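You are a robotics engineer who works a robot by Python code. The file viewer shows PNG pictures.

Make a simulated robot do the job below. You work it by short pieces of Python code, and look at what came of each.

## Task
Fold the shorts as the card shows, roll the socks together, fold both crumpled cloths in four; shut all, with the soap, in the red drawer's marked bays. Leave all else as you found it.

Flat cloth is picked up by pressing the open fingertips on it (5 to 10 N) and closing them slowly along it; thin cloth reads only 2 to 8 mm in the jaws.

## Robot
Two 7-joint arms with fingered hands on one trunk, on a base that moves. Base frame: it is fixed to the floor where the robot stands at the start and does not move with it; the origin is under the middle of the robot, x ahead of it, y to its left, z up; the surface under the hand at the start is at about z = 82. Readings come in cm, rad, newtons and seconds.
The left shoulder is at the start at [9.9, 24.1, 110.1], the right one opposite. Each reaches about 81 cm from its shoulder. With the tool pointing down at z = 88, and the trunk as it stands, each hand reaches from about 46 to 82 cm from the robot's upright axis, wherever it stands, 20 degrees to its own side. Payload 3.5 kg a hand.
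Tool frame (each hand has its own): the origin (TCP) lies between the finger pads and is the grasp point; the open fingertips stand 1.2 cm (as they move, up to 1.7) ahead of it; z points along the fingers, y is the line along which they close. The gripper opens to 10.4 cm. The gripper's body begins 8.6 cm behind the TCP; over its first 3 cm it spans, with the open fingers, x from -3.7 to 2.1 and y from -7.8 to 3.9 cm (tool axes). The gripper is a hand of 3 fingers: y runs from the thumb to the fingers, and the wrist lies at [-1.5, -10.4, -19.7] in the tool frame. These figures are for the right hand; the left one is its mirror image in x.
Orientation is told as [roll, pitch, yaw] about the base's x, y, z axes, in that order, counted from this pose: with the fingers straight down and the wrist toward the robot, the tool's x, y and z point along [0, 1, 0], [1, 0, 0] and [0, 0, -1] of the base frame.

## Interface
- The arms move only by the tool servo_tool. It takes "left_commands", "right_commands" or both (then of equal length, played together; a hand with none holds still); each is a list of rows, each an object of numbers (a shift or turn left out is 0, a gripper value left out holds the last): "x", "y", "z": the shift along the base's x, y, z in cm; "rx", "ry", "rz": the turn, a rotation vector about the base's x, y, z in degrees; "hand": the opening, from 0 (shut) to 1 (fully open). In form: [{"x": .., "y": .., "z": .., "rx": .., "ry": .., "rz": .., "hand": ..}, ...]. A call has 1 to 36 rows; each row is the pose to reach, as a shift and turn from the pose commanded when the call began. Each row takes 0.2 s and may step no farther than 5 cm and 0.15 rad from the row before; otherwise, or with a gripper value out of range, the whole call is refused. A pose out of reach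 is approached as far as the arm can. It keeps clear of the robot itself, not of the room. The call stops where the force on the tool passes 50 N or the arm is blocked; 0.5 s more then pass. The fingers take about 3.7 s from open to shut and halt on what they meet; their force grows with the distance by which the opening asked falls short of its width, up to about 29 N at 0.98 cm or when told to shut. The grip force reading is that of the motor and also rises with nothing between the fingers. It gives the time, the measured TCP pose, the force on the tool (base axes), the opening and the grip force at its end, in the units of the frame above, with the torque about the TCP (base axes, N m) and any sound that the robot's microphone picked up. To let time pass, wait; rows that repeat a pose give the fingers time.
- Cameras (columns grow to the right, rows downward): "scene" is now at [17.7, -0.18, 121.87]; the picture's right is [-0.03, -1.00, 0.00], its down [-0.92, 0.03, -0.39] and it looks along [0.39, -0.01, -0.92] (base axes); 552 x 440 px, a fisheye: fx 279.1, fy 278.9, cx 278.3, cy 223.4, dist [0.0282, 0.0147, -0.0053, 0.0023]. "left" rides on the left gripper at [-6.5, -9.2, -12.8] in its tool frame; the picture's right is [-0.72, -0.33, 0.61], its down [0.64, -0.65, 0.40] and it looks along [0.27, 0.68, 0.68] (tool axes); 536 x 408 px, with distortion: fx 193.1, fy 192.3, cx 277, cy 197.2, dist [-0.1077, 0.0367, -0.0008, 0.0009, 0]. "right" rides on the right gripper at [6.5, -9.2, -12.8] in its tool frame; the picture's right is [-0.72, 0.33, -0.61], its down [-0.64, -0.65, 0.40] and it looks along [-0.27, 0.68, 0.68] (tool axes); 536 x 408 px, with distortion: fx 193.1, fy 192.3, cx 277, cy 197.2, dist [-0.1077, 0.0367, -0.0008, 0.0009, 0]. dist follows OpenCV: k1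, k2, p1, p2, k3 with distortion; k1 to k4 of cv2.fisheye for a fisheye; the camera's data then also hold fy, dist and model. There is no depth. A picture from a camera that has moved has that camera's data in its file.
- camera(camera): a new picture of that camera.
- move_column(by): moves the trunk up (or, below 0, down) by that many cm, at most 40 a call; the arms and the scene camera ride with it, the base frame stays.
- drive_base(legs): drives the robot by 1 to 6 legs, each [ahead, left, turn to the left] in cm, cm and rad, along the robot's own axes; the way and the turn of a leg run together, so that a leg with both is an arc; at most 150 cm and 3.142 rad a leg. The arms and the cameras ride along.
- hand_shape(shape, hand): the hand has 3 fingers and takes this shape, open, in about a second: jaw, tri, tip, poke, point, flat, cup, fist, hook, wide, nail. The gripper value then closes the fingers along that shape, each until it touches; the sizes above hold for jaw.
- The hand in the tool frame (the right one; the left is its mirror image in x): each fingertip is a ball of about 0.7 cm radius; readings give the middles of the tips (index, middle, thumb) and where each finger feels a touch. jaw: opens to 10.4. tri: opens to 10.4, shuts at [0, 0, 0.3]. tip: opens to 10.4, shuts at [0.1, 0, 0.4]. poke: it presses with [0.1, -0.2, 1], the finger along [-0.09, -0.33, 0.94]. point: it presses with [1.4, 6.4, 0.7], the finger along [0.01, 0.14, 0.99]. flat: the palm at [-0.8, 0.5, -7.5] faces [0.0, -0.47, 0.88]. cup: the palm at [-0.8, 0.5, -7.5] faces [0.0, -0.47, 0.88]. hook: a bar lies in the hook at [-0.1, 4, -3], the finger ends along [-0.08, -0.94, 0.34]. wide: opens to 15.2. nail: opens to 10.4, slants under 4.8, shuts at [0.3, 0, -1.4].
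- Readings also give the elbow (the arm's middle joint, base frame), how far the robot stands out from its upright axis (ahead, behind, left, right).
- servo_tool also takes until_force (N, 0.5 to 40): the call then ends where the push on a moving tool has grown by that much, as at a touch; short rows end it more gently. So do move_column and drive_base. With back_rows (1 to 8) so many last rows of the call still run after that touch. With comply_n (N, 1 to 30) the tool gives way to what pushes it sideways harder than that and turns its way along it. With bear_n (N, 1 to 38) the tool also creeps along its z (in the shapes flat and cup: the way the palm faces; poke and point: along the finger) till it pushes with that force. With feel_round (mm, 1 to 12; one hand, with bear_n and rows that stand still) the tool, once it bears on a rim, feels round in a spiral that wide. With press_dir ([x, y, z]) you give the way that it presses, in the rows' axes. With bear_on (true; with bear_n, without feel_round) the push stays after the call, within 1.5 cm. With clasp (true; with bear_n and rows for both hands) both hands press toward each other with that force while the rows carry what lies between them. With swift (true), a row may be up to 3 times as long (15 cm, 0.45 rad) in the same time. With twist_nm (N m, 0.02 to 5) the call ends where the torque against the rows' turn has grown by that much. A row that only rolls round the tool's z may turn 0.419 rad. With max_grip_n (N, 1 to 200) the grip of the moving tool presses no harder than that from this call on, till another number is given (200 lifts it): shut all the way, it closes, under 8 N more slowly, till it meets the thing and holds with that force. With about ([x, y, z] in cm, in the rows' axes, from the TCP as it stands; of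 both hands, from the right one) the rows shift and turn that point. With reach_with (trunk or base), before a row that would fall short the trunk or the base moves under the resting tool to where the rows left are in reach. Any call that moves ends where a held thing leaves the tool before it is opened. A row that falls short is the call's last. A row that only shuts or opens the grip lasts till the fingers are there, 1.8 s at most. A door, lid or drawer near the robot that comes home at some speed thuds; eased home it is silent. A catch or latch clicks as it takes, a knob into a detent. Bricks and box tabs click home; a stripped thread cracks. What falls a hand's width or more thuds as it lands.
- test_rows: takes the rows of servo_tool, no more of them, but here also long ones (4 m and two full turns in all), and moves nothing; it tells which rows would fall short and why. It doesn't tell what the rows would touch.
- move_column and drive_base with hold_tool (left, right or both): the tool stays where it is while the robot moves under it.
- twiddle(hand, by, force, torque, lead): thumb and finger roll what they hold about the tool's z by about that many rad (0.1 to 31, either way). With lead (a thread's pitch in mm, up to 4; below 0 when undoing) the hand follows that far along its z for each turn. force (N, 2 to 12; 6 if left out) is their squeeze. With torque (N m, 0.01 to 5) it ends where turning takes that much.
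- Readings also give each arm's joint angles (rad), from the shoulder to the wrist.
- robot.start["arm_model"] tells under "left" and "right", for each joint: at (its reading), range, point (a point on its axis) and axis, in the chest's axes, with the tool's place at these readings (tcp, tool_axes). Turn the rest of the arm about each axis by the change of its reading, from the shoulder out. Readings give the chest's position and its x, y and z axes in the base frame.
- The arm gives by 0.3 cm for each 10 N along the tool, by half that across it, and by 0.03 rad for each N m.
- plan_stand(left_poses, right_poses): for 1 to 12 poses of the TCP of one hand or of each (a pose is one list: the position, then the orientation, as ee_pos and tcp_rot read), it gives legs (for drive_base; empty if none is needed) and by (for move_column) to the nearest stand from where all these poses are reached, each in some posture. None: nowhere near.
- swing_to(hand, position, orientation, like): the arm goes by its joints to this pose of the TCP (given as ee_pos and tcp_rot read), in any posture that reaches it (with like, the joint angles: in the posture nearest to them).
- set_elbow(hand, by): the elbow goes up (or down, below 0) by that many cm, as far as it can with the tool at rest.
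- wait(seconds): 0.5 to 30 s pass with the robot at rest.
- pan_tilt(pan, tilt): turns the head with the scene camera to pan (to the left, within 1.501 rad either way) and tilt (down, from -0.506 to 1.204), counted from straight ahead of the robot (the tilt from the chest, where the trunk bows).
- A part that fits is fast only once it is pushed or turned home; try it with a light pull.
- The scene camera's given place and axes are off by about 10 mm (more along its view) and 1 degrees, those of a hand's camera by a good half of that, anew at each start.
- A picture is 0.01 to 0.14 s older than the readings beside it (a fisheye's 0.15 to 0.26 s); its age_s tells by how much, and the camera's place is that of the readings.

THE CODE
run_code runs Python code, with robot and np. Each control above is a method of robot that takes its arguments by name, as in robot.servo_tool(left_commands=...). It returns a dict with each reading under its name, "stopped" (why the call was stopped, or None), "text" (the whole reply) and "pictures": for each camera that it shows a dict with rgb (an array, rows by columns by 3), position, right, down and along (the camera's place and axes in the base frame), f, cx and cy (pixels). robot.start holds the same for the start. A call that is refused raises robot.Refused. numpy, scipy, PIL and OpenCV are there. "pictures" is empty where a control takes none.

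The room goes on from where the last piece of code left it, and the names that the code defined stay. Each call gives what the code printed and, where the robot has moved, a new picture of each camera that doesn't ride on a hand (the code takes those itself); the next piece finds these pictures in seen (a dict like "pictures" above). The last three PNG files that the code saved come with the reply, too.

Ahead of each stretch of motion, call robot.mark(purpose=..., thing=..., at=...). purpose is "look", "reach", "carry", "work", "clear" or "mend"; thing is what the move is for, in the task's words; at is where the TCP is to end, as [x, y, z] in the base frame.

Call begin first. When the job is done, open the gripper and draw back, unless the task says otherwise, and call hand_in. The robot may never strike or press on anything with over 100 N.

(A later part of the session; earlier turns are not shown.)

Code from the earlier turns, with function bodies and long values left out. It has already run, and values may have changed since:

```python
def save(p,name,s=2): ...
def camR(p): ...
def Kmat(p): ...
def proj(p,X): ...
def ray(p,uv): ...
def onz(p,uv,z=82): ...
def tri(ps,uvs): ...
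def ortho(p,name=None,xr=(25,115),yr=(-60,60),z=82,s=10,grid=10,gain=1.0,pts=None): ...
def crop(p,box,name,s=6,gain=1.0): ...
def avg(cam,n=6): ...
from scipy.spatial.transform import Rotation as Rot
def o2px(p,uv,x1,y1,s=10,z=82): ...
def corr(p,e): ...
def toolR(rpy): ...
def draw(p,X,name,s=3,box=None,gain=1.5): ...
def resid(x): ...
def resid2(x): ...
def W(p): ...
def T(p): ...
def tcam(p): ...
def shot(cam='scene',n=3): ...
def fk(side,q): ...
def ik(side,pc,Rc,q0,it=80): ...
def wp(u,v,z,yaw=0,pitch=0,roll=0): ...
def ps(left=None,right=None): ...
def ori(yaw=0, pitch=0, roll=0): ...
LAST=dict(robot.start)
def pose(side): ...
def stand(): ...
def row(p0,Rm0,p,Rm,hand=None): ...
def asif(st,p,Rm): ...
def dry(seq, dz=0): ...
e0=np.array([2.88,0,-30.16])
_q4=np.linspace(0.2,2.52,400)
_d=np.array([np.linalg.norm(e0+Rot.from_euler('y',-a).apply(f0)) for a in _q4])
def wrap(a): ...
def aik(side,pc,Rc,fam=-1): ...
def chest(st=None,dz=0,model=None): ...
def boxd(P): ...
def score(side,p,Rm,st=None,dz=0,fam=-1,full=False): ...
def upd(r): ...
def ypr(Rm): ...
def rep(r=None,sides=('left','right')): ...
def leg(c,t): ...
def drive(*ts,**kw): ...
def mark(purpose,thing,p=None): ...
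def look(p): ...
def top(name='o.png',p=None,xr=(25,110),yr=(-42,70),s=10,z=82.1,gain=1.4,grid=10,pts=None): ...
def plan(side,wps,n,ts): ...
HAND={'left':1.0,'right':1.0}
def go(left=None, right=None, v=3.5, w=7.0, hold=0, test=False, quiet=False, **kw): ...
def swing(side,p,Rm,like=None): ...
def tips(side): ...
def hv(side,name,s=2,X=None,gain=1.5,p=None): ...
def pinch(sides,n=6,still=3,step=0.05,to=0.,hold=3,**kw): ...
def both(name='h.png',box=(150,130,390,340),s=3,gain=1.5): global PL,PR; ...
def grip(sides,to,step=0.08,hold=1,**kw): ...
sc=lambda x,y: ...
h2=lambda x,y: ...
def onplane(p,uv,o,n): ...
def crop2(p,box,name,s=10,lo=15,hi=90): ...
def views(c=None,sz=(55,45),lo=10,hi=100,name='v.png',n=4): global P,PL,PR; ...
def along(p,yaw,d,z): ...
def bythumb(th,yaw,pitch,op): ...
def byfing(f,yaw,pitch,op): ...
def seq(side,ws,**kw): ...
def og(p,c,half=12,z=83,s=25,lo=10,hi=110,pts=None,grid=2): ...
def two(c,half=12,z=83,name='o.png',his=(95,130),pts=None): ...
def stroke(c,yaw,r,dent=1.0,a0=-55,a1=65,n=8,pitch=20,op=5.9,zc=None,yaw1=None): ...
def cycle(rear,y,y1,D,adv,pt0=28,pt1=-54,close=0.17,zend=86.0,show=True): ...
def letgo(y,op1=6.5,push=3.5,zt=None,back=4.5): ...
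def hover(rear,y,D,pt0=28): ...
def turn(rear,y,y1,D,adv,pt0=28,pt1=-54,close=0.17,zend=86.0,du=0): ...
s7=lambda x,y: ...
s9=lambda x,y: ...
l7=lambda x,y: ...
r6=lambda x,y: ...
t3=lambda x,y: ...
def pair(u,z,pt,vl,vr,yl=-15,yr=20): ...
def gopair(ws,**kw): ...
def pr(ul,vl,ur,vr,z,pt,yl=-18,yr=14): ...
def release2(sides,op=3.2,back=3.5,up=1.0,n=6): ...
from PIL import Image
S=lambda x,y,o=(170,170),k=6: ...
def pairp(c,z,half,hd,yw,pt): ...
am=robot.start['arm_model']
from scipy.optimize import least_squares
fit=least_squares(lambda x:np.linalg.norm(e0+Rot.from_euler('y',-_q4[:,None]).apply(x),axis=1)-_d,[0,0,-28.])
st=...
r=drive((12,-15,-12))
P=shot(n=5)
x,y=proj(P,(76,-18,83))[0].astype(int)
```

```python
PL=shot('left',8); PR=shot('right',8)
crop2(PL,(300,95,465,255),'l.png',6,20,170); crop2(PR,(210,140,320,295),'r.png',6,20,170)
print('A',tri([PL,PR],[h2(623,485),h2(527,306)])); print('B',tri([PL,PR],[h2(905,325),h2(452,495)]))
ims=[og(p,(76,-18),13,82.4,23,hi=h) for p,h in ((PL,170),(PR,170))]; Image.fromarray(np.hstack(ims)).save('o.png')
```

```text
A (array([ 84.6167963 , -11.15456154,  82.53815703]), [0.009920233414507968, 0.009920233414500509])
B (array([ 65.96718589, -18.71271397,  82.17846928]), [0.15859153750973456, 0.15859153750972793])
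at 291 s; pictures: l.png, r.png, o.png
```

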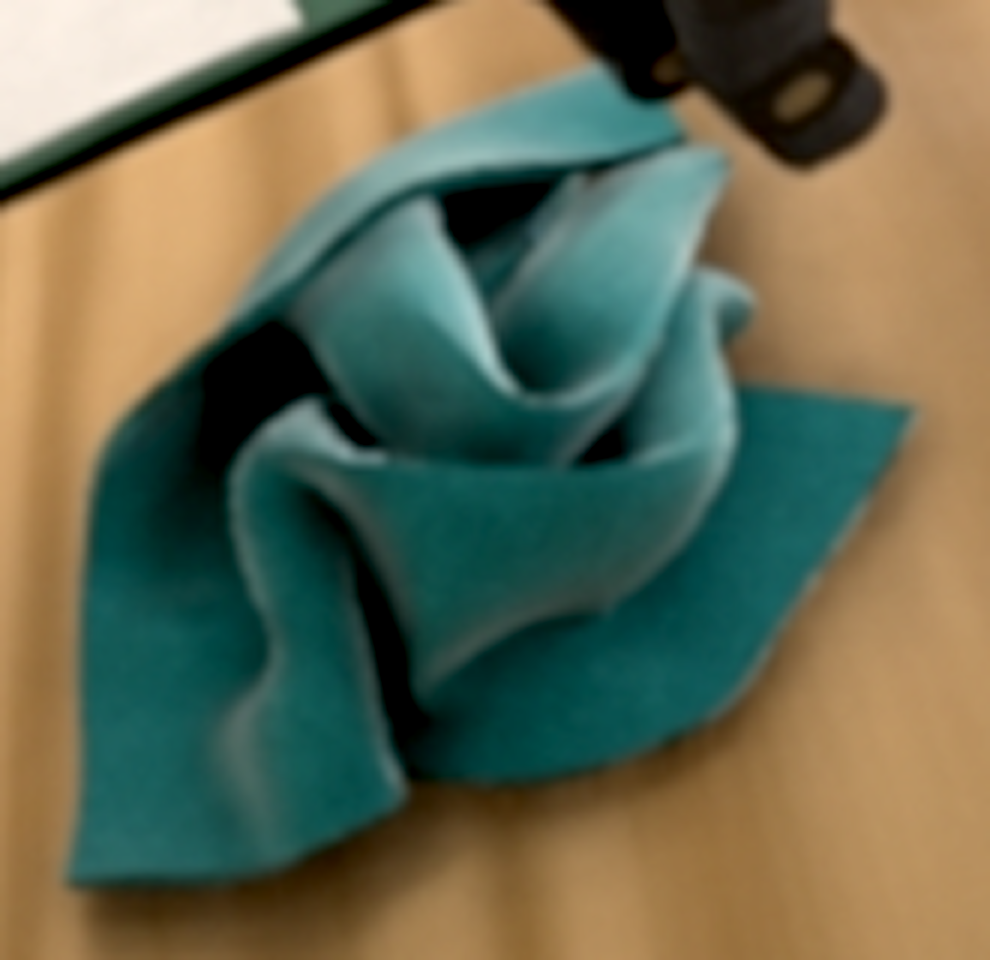

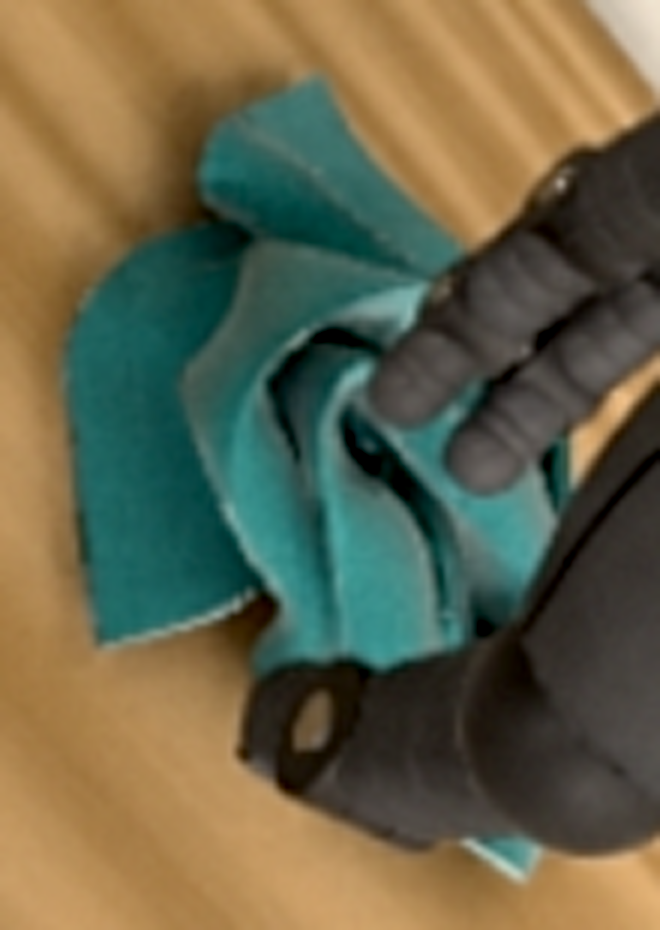

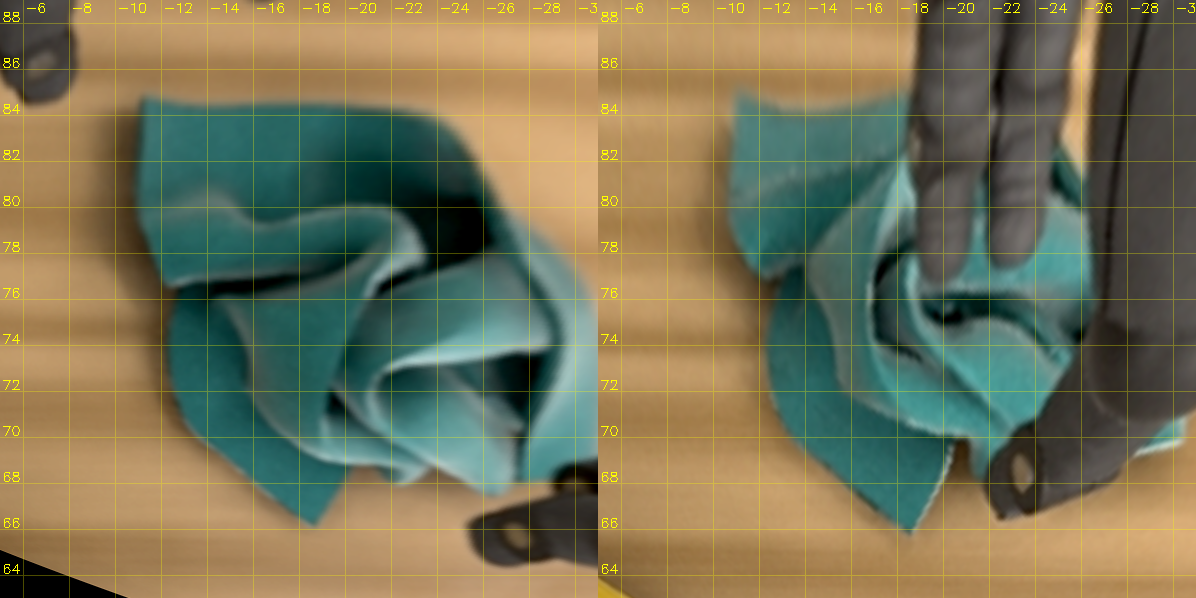

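```python
SL=lambda x,y:S(x,y,(300,95),6); SR=lambda x,y:S(x,y,(210,140),6)
for a,b in [((608,608),(182,378)),((735,430),(235,515)),((425,690),(258,243)),((745,300),(258,668)),((405,795),(200,185)),((275,870),(225,118))]:
    r_=tri([PL,PR],[SL(*a),SR(*b)]); print(r_[0].round(1),np.round(r_[1],2))
for y,ro in [(-70,0),(-80,0),(-80,10),(-85,12),(-75,8)]: print(y,ro,score('left',(82.4,-12.7,83.4),ori(y,0,ro)))
for y,pt in [(10,0),(0,10),(-15,10),(-30,10),(-38,0)]: print(y,pt,score('right',(67.4,-17.7,83.4),ori(y,pt)))
```

```text
[ 72.  -15.6  82.7] [0.03 0.03]
[ 69.2 -18.4  84.1] [0.22 0.22]
[ 75.6 -14.1  84. ] [0.13 0.13]
[ 68.  -21.6  83.1] [0.23 0.23]
[ 76.3 -12.   83.2] [0.03 0.03]
[ 79.3 -10.8  82.9] [0.06 0.06]
-70 0 0.2634335638356397
-80 0 0.08758781514617694
-80 10 0.4103178820615184
-85 12 0.39369601401231763
-75 8 0.426278187566998
10 0 0.47148904949104004
0 10 0.45808785052637174
-15 10 0.3417940907184401
-30 10 0.21629738074391108
-38 0 0.1803736886680592
at 291 s; pictures: none, as the robot has not moved
```

```python
RL=ori(-76,3,3); RR_=ori(-4,3)
pL=np.array([82.35,-12.3,83.6]); pR=np.array([67.6,-17.95,83.55])
mark('reach','teal cloth',pR)
Lw=[(pL+[-.3,.6,4],RL,0.35),(pL+[0,0,1.0],RL,0.35),(pL,RL,0.35)]
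Rw=[(pR+[-2.4,0,3.5],RR_,0.32),(pR+[-2.0,0,0.35],RR_,0.32),(pR,RR_,0.32)]
if go(left=Lw,right=Rw,test=True): go(left=Lw,right=Rw,v=1.6,w=5)
print(tips('left').round(1),tips('right').round(1))
both(s=3,gain=1.7)
```

```text
4 rows: every row is in reach
t 293.2 stopped: None
  left [ 82.31 -12.33  83.67] (-76, 3, 3) F [ 0.6 -0.1 -0.1] open 3.72 grip 0.0 elb [ 56.  13. 107.] q [ 1.72  0.52 -1.69  0.93  2.13 -0.87 -0.95]
  right [ 67.64 -17.93  83.57] (-4, 3, 0) F [-0.6 -0.3  1.3] open 3.5 grip 0.1 elb [ 46. -44. 111.] q [ 1.85 -0.03 -1.87  1.51  0.91 -1.22  1.62]
  # left joints allow a turn about the tool's z of: [0.349, -0.349] | right joints allow a turn about the tool's z of: [1.047, -0.873]
[[ 82.3 -15.   83.5]
 [ 84.  -14.5  83.5]
 [ 81.7  -9.8  83.2]] [[ 70.  -17.6  83.3]
 [ 70.1 -19.1  83.3]
 [ 65.2 -17.7  83.2]]
at 293 s; pictures: scene, h.png
```

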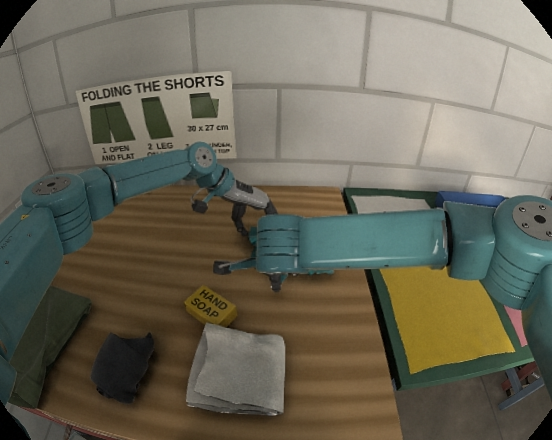

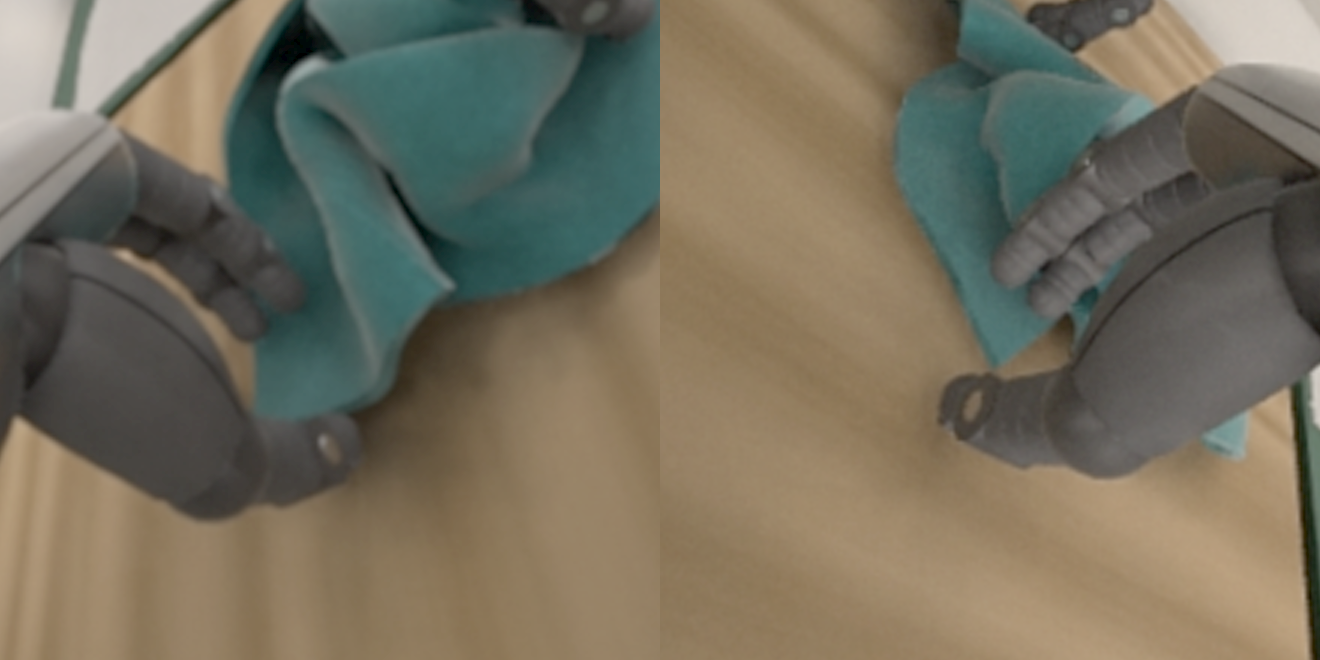

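```python
print('B now',onz(PR,S(997-660,365,(160,120),3),82.3).round(1),'A now',onz(PL,S(255,415,(190,120),3),82.5).round(1))
mark('reach','teal cloth',pR)
pinch(('left','right'),n=6,max_grip_n=12,step=0.045)
print(tips('left').round(1),tips('right').round(1))
both(s=3,gain=1.7)
```

```text
B now [[ 67.4 -18.7  82.3]] A now [[ 84.9 -11.9  82.5]]
t 298.3 stopped: None
  left [ 82.44 -12.41  83.31] (-76, 3, 3) F [-0.1 -0.1  6.5] open 1.17 grip 12.1 elb [ 56.  12. 107.] q [ 1.7   0.51 -1.68  0.91  2.13 -0.87 -0.96]
  right [ 67.69 -17.97  83.16] (-4, 3, 0) F [ 1.3 -0.5  7. ] open 0.64 grip 12.2 elb [ 46. -44. 110.] q [ 1.84 -0.03 -1.88  1.51  0.89 -1.22  1.63]
  # left_mean force: [0.2, -0.4, 5.32] | right_mean force: [0.89, -0.65, 5.2] | left joints allow a turn about the tool's z of: [0.349, -0.349] | right joints allow a turn about the tool's z of: [1.047, -0.873]
[[ 82.1 -13.7  83.1]
 [ 83.8 -13.1  83.2]
 [ 82.3 -11.8  83.2]] [[ 68.3 -17.4  83. ]
 [ 68.4 -19.1  83. ]
 [ 67.5 -18.   83.1]]
at 298 s; pictures: scene, h.png
```

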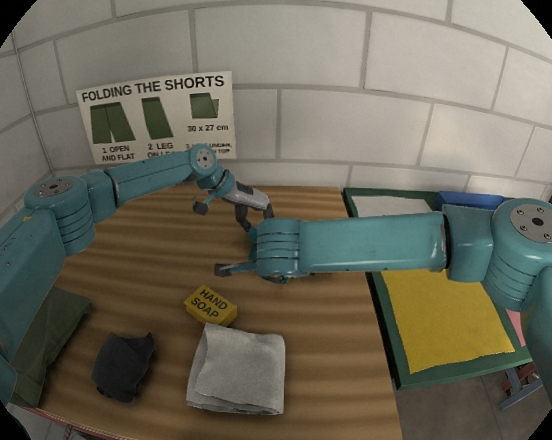

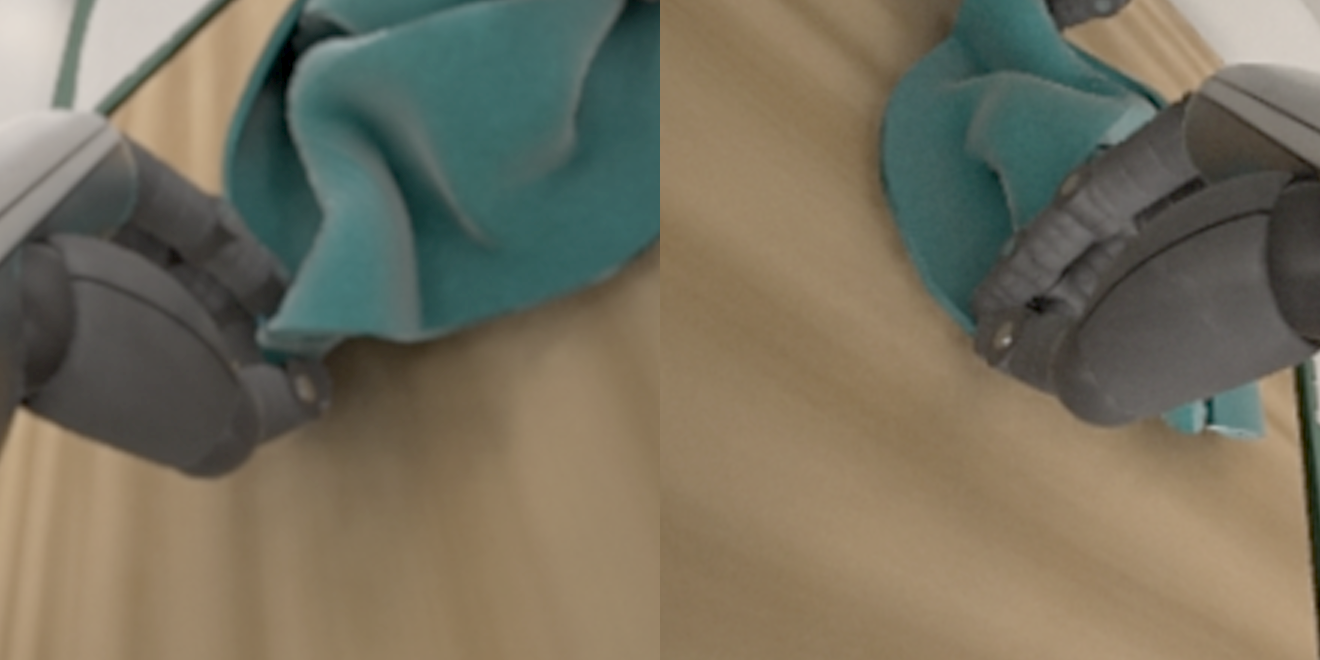

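```python
print([l for l in LAST['text'].split('\n') if 'fingertips' in l])
PL=shot('left',6); PR=shot('right',6); P=shot(n=6)
x,y=proj(PL,(68,-18,83.5))[0].astype(int); crop2(PL,(x-45,y-45,min(x+45,536),y+45),'l.png',10,10,170)
x,y=proj(PR,(68,-18,83.5))[0].astype(int); crop2(PR,(x-40,y-40,x+40,y+40),'r.png',10,10,150)
x,y=proj(P,(68,-18,83.5))[0].astype(int); crop2(P,(x-30,y-25,x+30,y+25),'s.png',14,5,120)
```

```text
['left_fingertips: [[-0.64, 1.16, 0.25], [1.12, 0.97, 0.21], [0.03, -0.68, 0.07]]', 'right_fingertips: [[0.56, 0.58, 0.17], [-1.1, 0.73, 0.21], [0.0, -0.23, 0.0]]']
at 298 s; pictures: l.png, r.png, s.png
```

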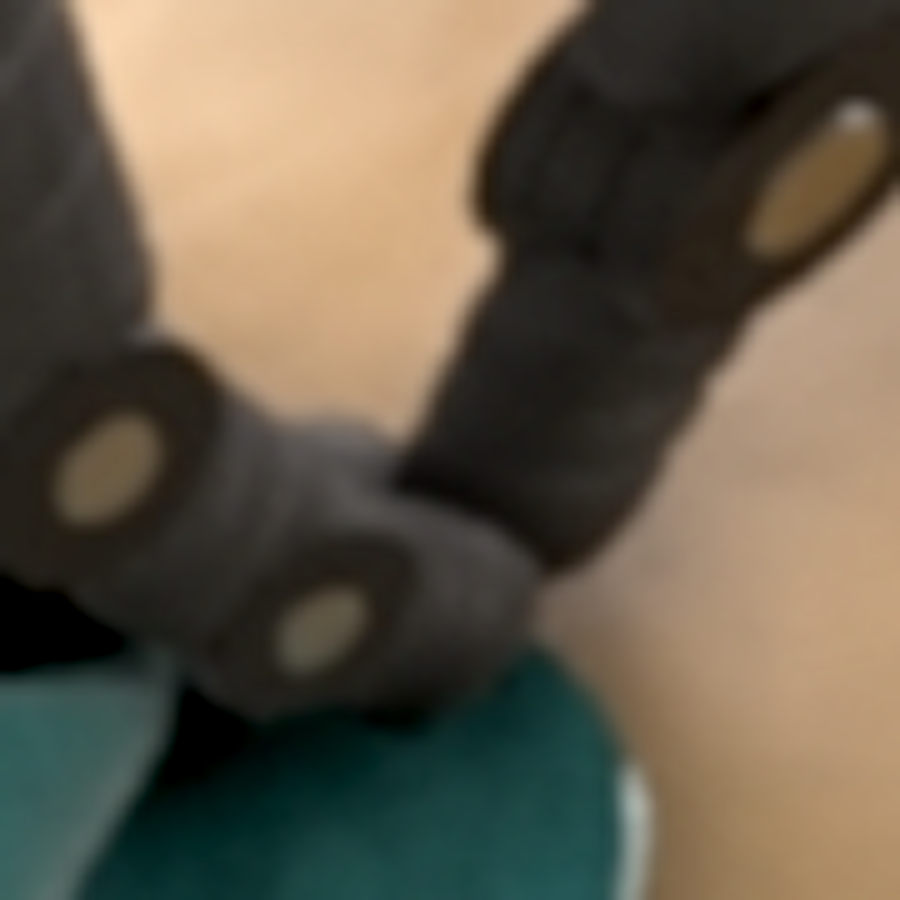

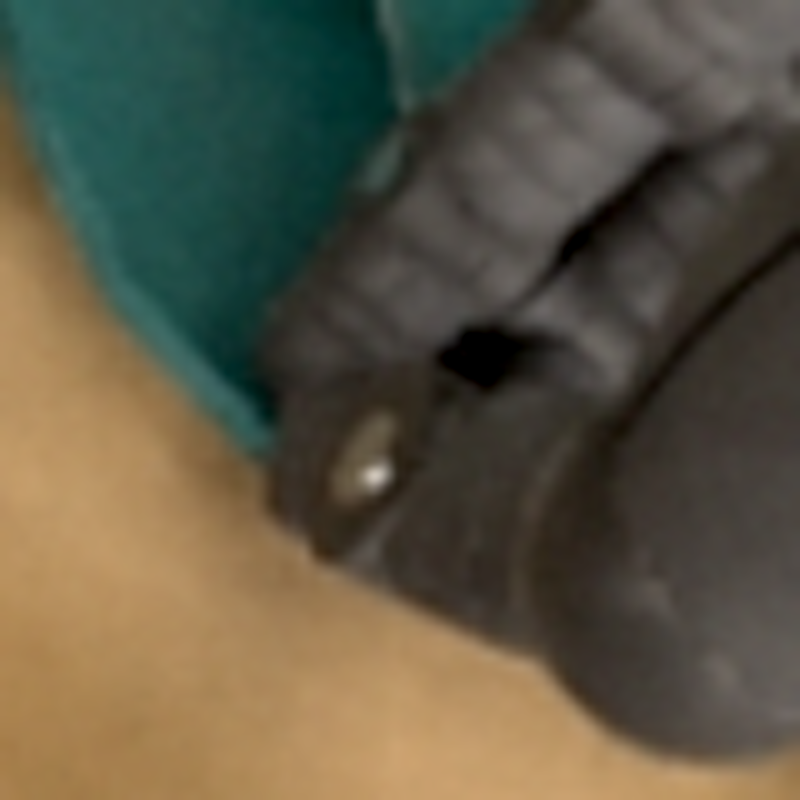

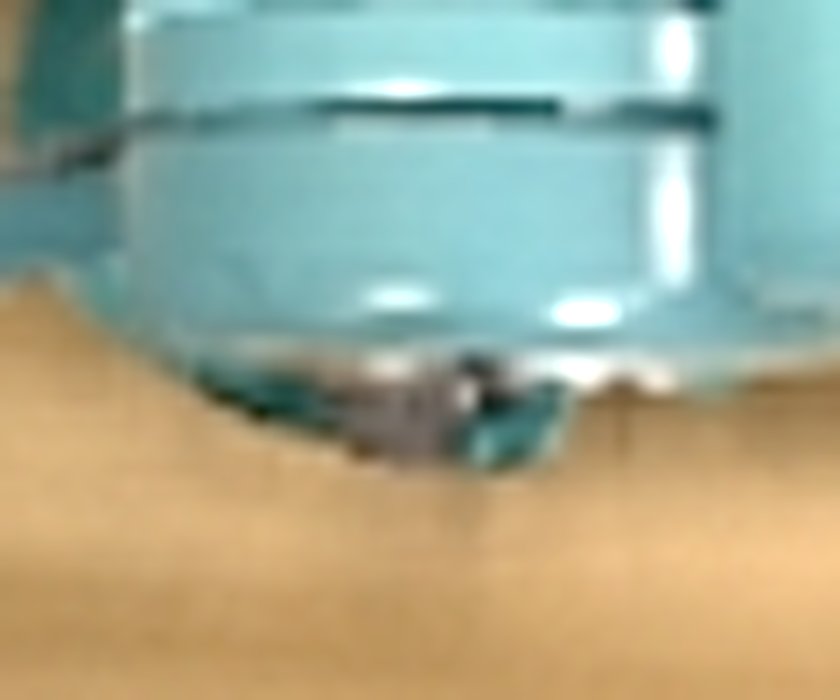

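```python
mark('work','teal cloth',(79,-7.5,94))
go(left=[((82,-11.5,87),ori(-72,3,2),0),((79,-7.5,94),ori(-55,8),0)],v=1.8)
rep(None,('right',))
P=shot(); PL=hv('left','l.png'); PR=hv('right','r.png')
```

```text
t 300.3 stopped: None
  left [78.92 -7.5  93.52] (-55, 8, 0) F [ 1.  -0.2 -0.8] open 0.68 grip 11.8 elb [ 52.  22. 114.] q [ 2.02  0.87 -1.85  1.5   1.88 -0.7  -0.22]
  # left joints allow a turn about the tool's z of: [1.047, -2.967]
  right [ 67.69 -17.97  83.22] (-4, 3, 0) F [ 1.5 -0.9  8.2] open 0.18 grip 12.2 elb [ 46. -44. 110.] q [ 1.84 -0.03 -1.87  1.51  0.89 -1.22  1.63]
at 301 s; pictures: scene, l.png, r.png
```

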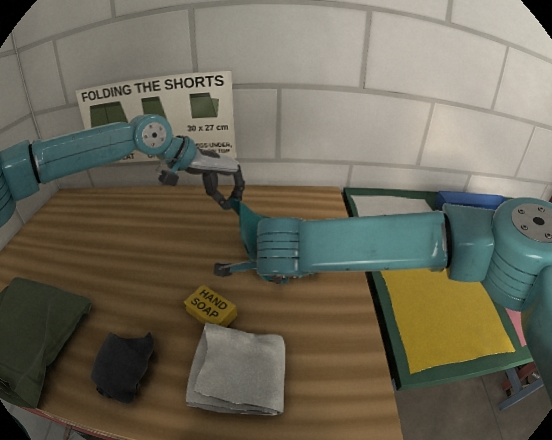

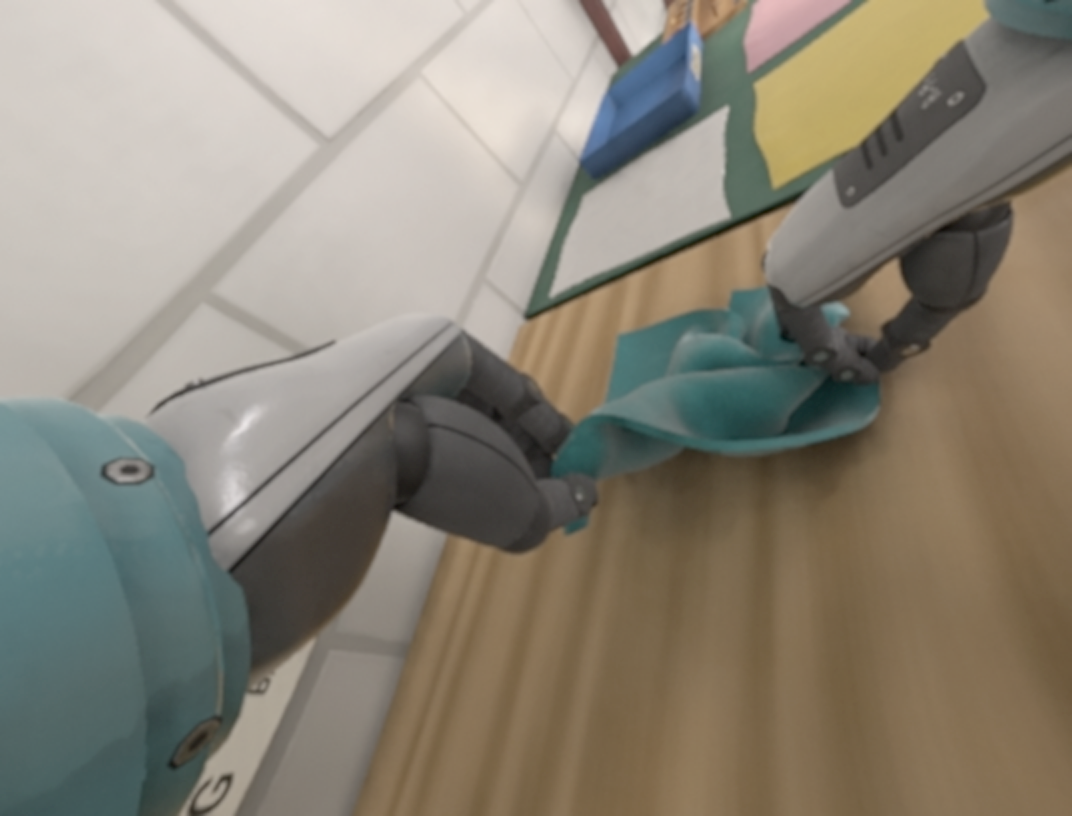

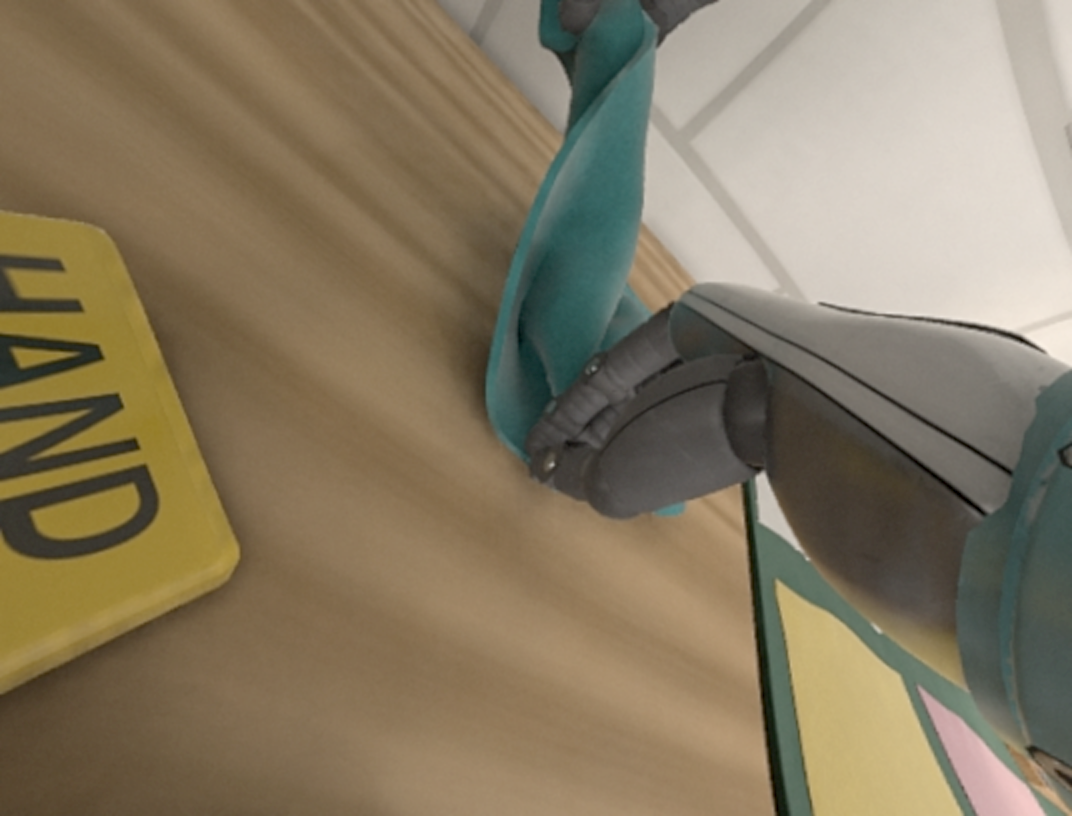

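```python
PL=shot('left',6); PR=shot('right',6)
crop2(PL,(370,140,460,235),'l.png',10,10,170); crop2(PR,(230,130,310,255),'r.png',8,10,150)
def curve(pa,A,pb,B,n=60):
    A=np.array([h2(*a) for a in A]); B=np.array([h2(*b) for b in B]); t=np.linspace(0,len(B)-1,n); Bi=np.c_[np.interp(t,range(len(B)),B[:,0]),np.interp(t,range(len(B)),B[:,1])]
    for a in A:
        rs=[tri([pa,pb],[a,b]) for b in Bi]; e=np.array([r[1][0] for r in rs]); i=np.argmin(e); print(rs[i][0].round(1),round(e[i],2))
curve(PR,[(530,464),(510,446),(495,425),(487,390),(495,340),(510,290)],PL,[(872,372),(878,392),(879,412),(860,430),(815,443),(760,453),(700,447),(640,425)])
```

```text
[ 68.4 -18.   81.3] 0.01
[ 68.3 -16.7  81.7] 0.02
[ 68.4 -15.4  82.1] 0.03
[ 71.9 -15.   79.7] 0.01
[ 68.9 -12.9  85.5] 0.01
[ 68.3 -12.   88. ] 0.01
at 301 s; pictures: l.png, r.png
```

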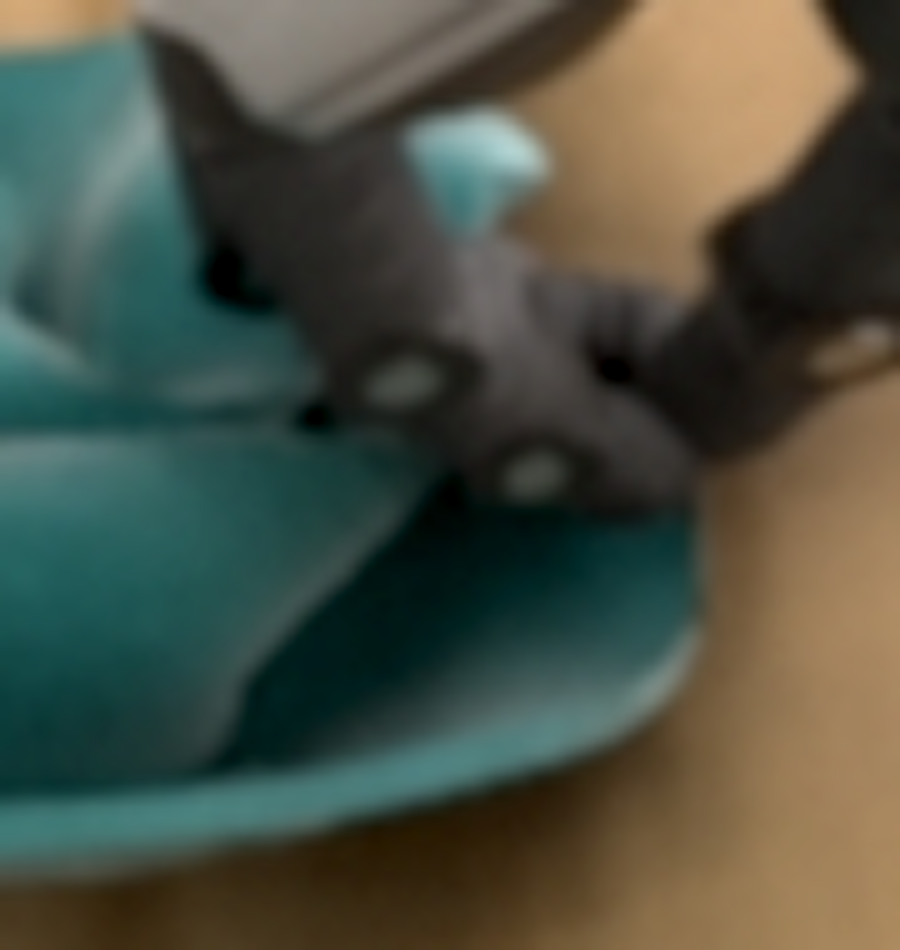

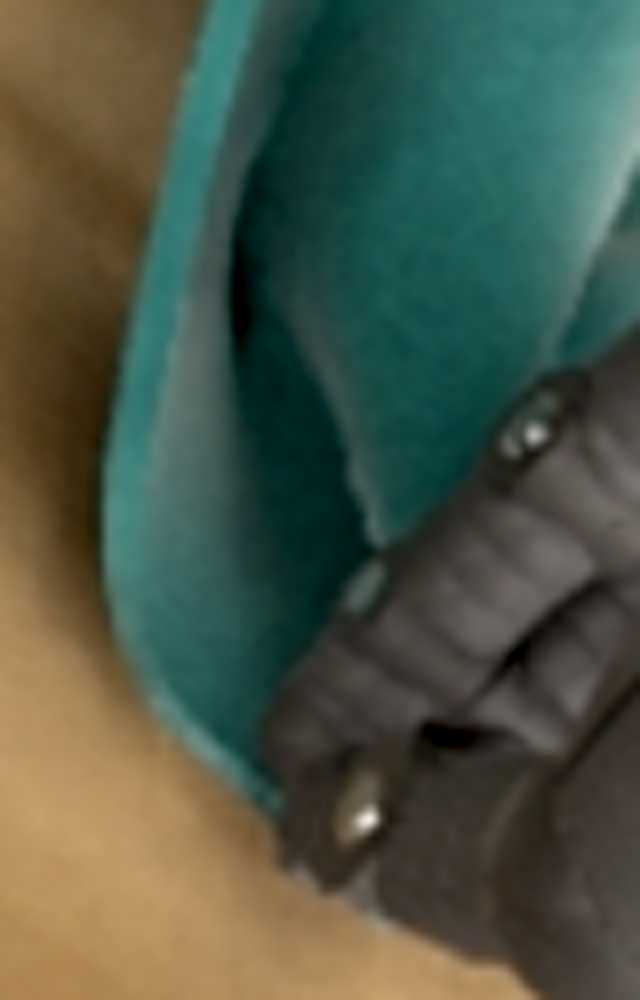

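```python
th=(68.0,-17.85)
ws=[bythumb((67.55,-18.0,83.5),-5,5,0.5),bythumb((67.8,-17.9,83.5),-8,8,0.9),bythumb((*th,83.15),-10,10,1.2),bythumb((*th,82.9),-10,11,1.3),bythumb((*th,82.9),-10,10,1.7),bythumb((*th,82.9),-10,9,2.2),bythumb((*th,82.9),-10,8,2.7),bythumb((*th,82.9),-10,7,3.1),bythumb((*th,82.9),-10,6,3.4),bythumb((*th,82.95),-10,3,3.4),bythumb((*th,82.95),-10,1,3.4)]
mark('mend','teal cloth',ws[-1][0])
seq('right',ws); print(tips('right').round(1))
PL=shot('left',4); PR=shot('right',4)
crop2(PL,(350,130,460,235),'l.png',9,10,170); crop2(PR,(220,130,330,275),'r.png',7,10,150)
```

```text
t 303.7 stopped: None
  right [ 70.41 -18.23  83.24] (-10, 1, 0) F [ 0.9 -0.1  5.9] open 2.84 grip 5.0 elb [ 46. -42. 105.] q [ 1.62 -0.06 -1.59  1.31  0.75 -1.4   1.43]
  # right joints allow a turn about the tool's z of: [0.698, -1.745]
[[ 71.9 -18.   83.1]
 [ 72.1 -19.6  82.9]
 [ 69.  -17.8  83.1]]
at 304 s; pictures: scene, l.png, r.png
```

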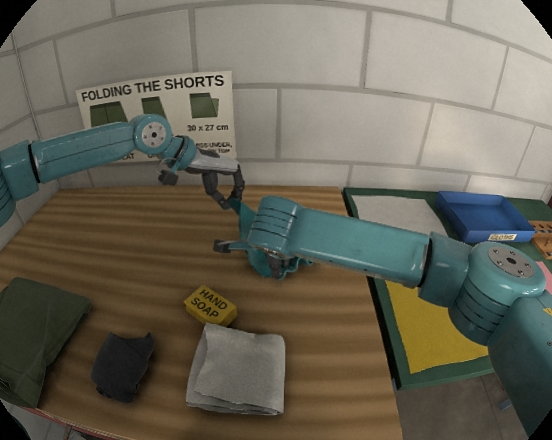

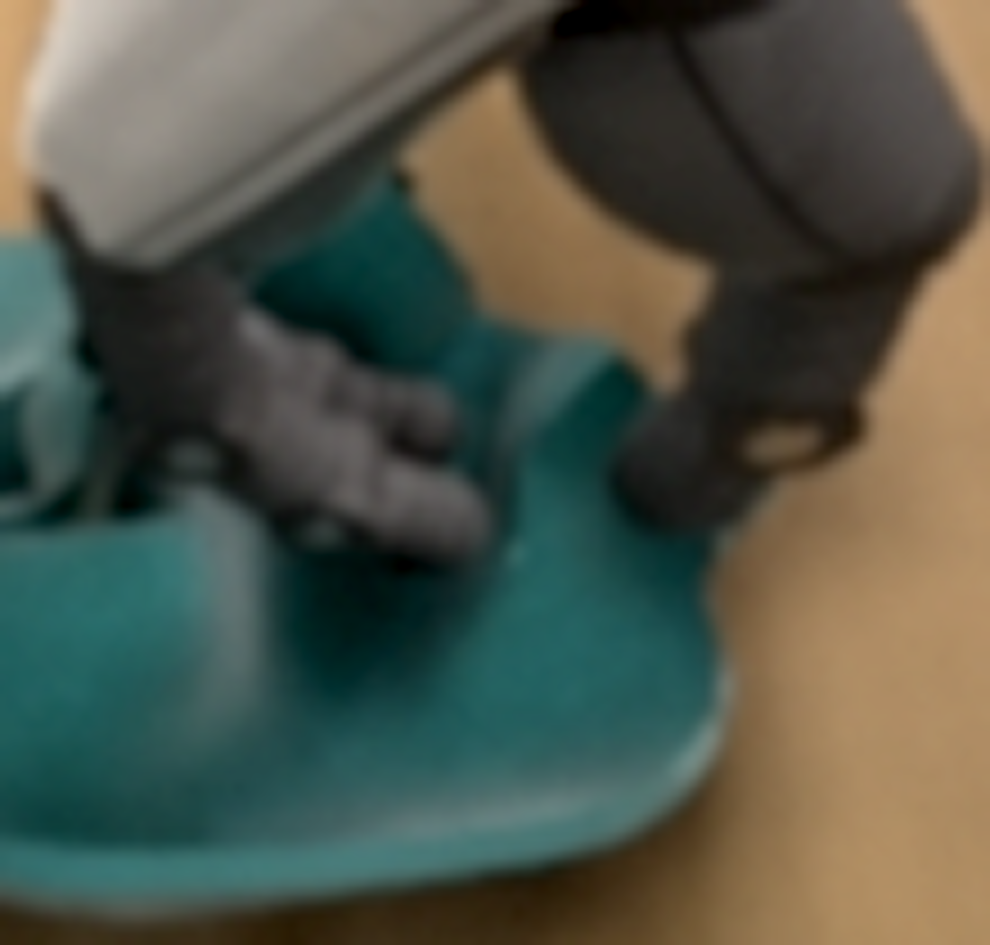

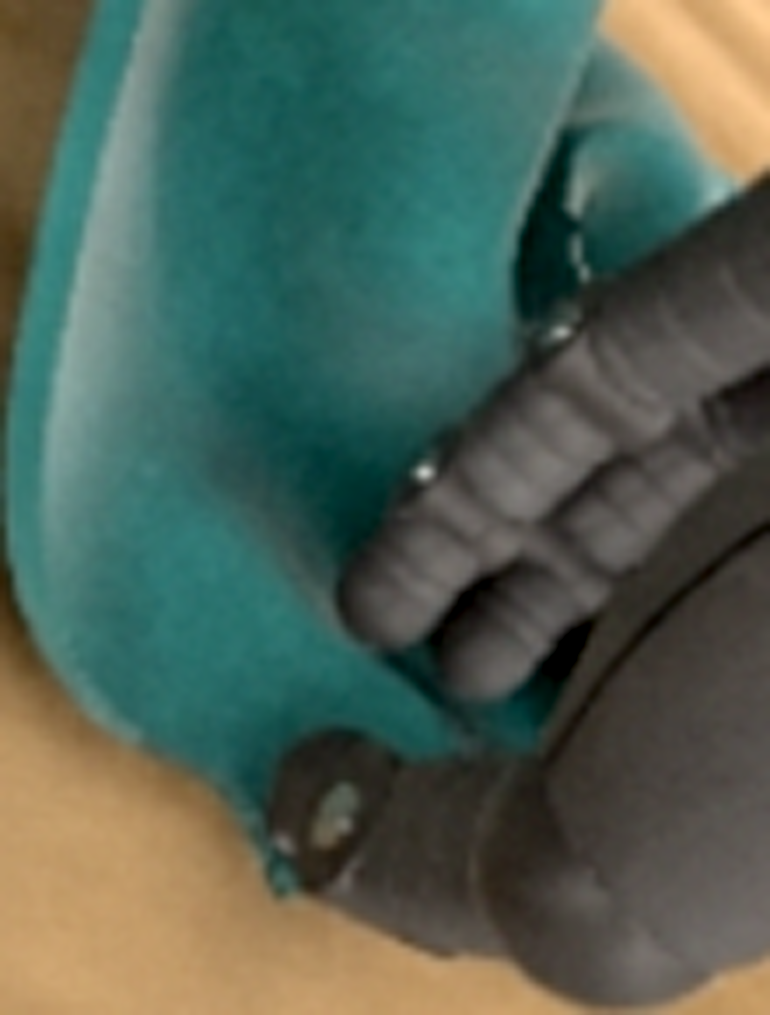

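```python
HAND['right']=0.28
pinch(('right',),n=6,still=1,max_grip_n=12,step=0.045); print(tips('right').round(1))
PL=shot('left',4); PR=shot('right',4)
crop2(PL,(350,130,460,235),'l.png',9,10,170); crop2(PR,(220,130,330,275),'r.png',7,10,150)
```

```text
t 307.1 stopped: None
  right [ 70.41 -18.28  83.25] (-10, 1, 0) F [ 0.6 -0.4  5.8] open 1.19 grip 11.8 elb [ 46. -42. 105.] q [ 1.62 -0.06 -1.59  1.32  0.75 -1.4   1.43]
  # left_mean force: [0.37, -0.4, -0.41] | right_mean force: [0.93, -0.54, 5.99] | right joints allow a turn about the tool's z of: [0.698, -1.745]
[[ 71.6 -17.9  83. ]
 [ 71.2 -19.6  83.1]
 [ 69.9 -18.   83.2]]
at 307 s; pictures: scene, l.png, r.png
```

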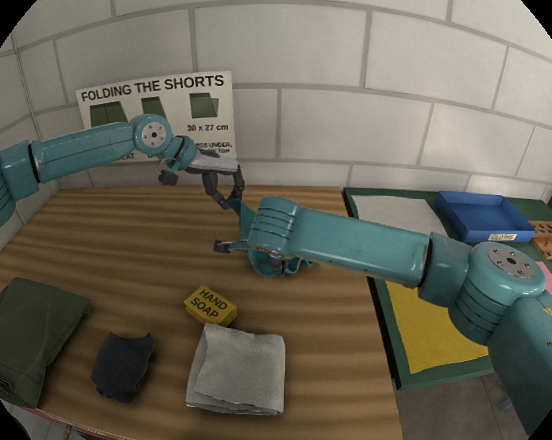

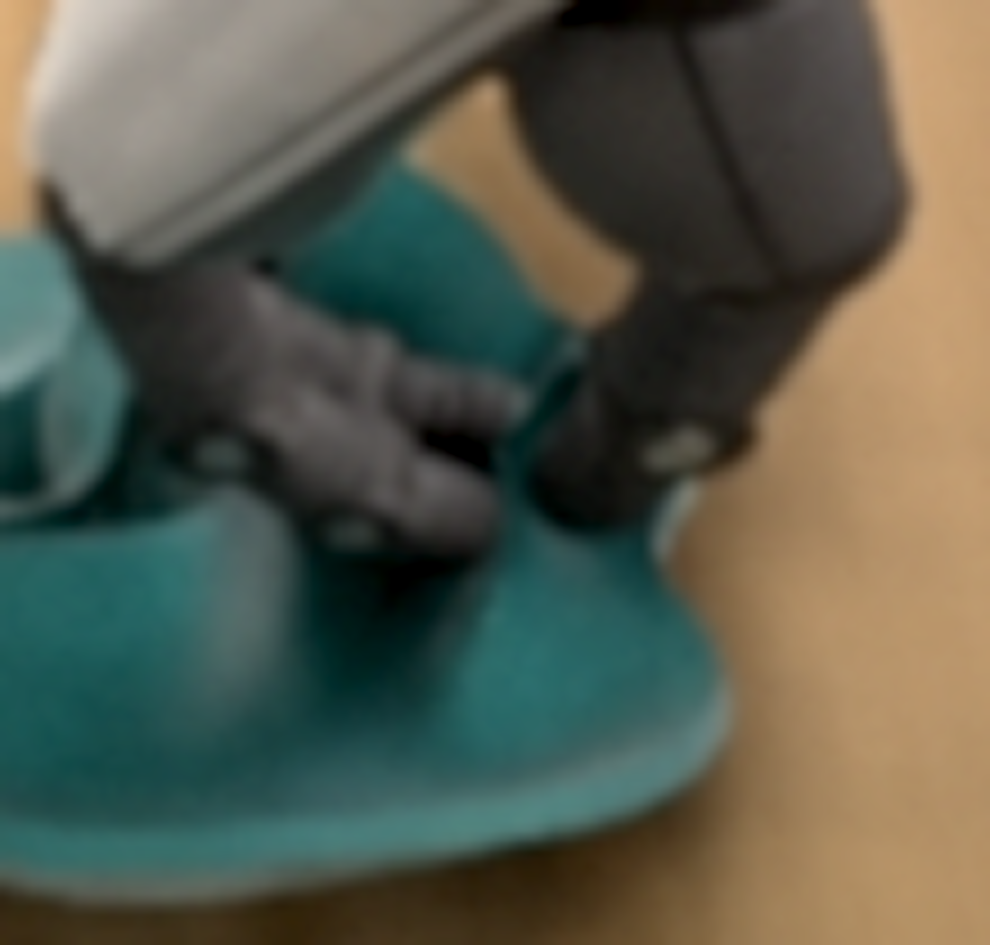

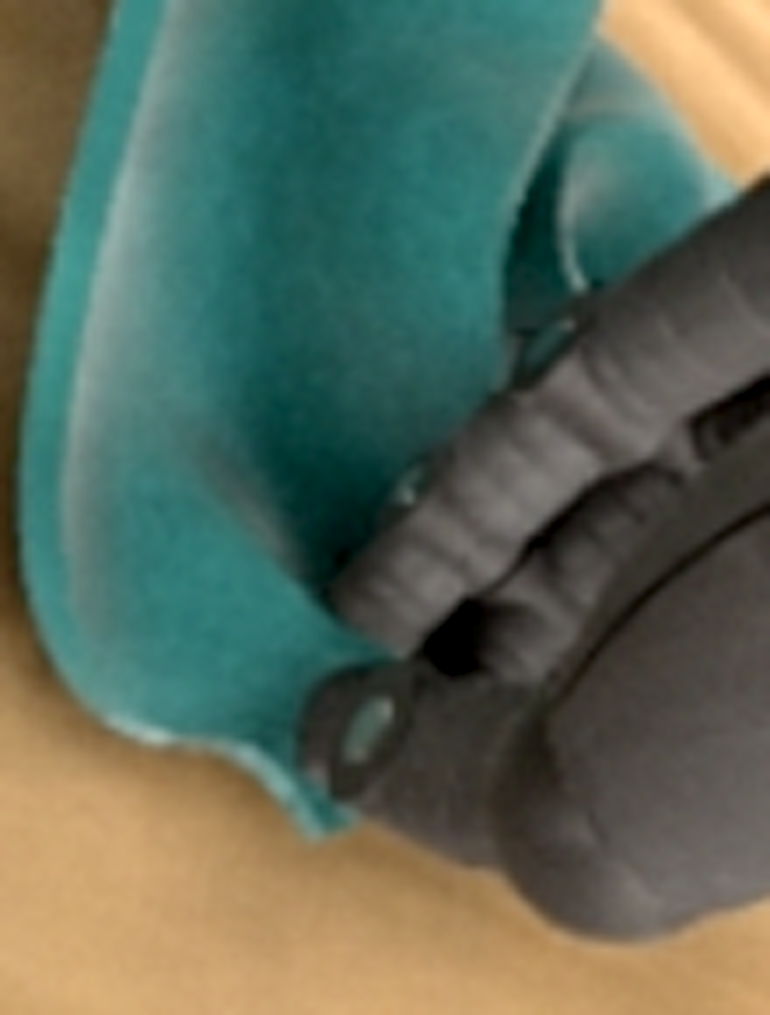

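```python
mark('work','teal cloth',(72,-25.5,113))
Lw=[((79,-7,96),ori(-52,9),0),((77,-5.5,103),ori(-40,17),0),((74,-4.5,113),ori(-25,30),0)]
Rw=[((70.4,-18.6,87),ori(-8,3),0),((70.5,-22,99),ori(0,15),0),((71,-25.3,113),ori(6,30),0)]
if go(left=Lw,right=Rw,test=True): go(left=Lw,right=Rw,v=2.4)
P=shot(); PL=hv('left','l.png'); PR=hv('right','r.png')
```

```text
9 rows: every row is in reach
t 310.2 stopped: None
  left [ 74.03  -4.43 113.02] (-25, 30, 0) F [ 1.2  0.7 -2.3] open 0.7 grip 11.7 elb [ 44.  29. 120.] q [ 2.51  1.12 -1.87  2.08  1.1  -0.9   1.  ]
  right [ 70.95 -25.28 112.77] (6, 30, -1) F [-1.4 -0.4  0.5] open 0.66 grip 12.1 elb [ 43. -54. 117.] q [ 2.02  0.33 -1.33  1.79  0.78 -1.35  1.18]
  # left joints allow a turn about the tool's z of: [3.316, -2.793] | right joints allow a turn about the tool's z of: [2.094, -2.269]
at 314 s; pictures: scene, l.png, r.png
```

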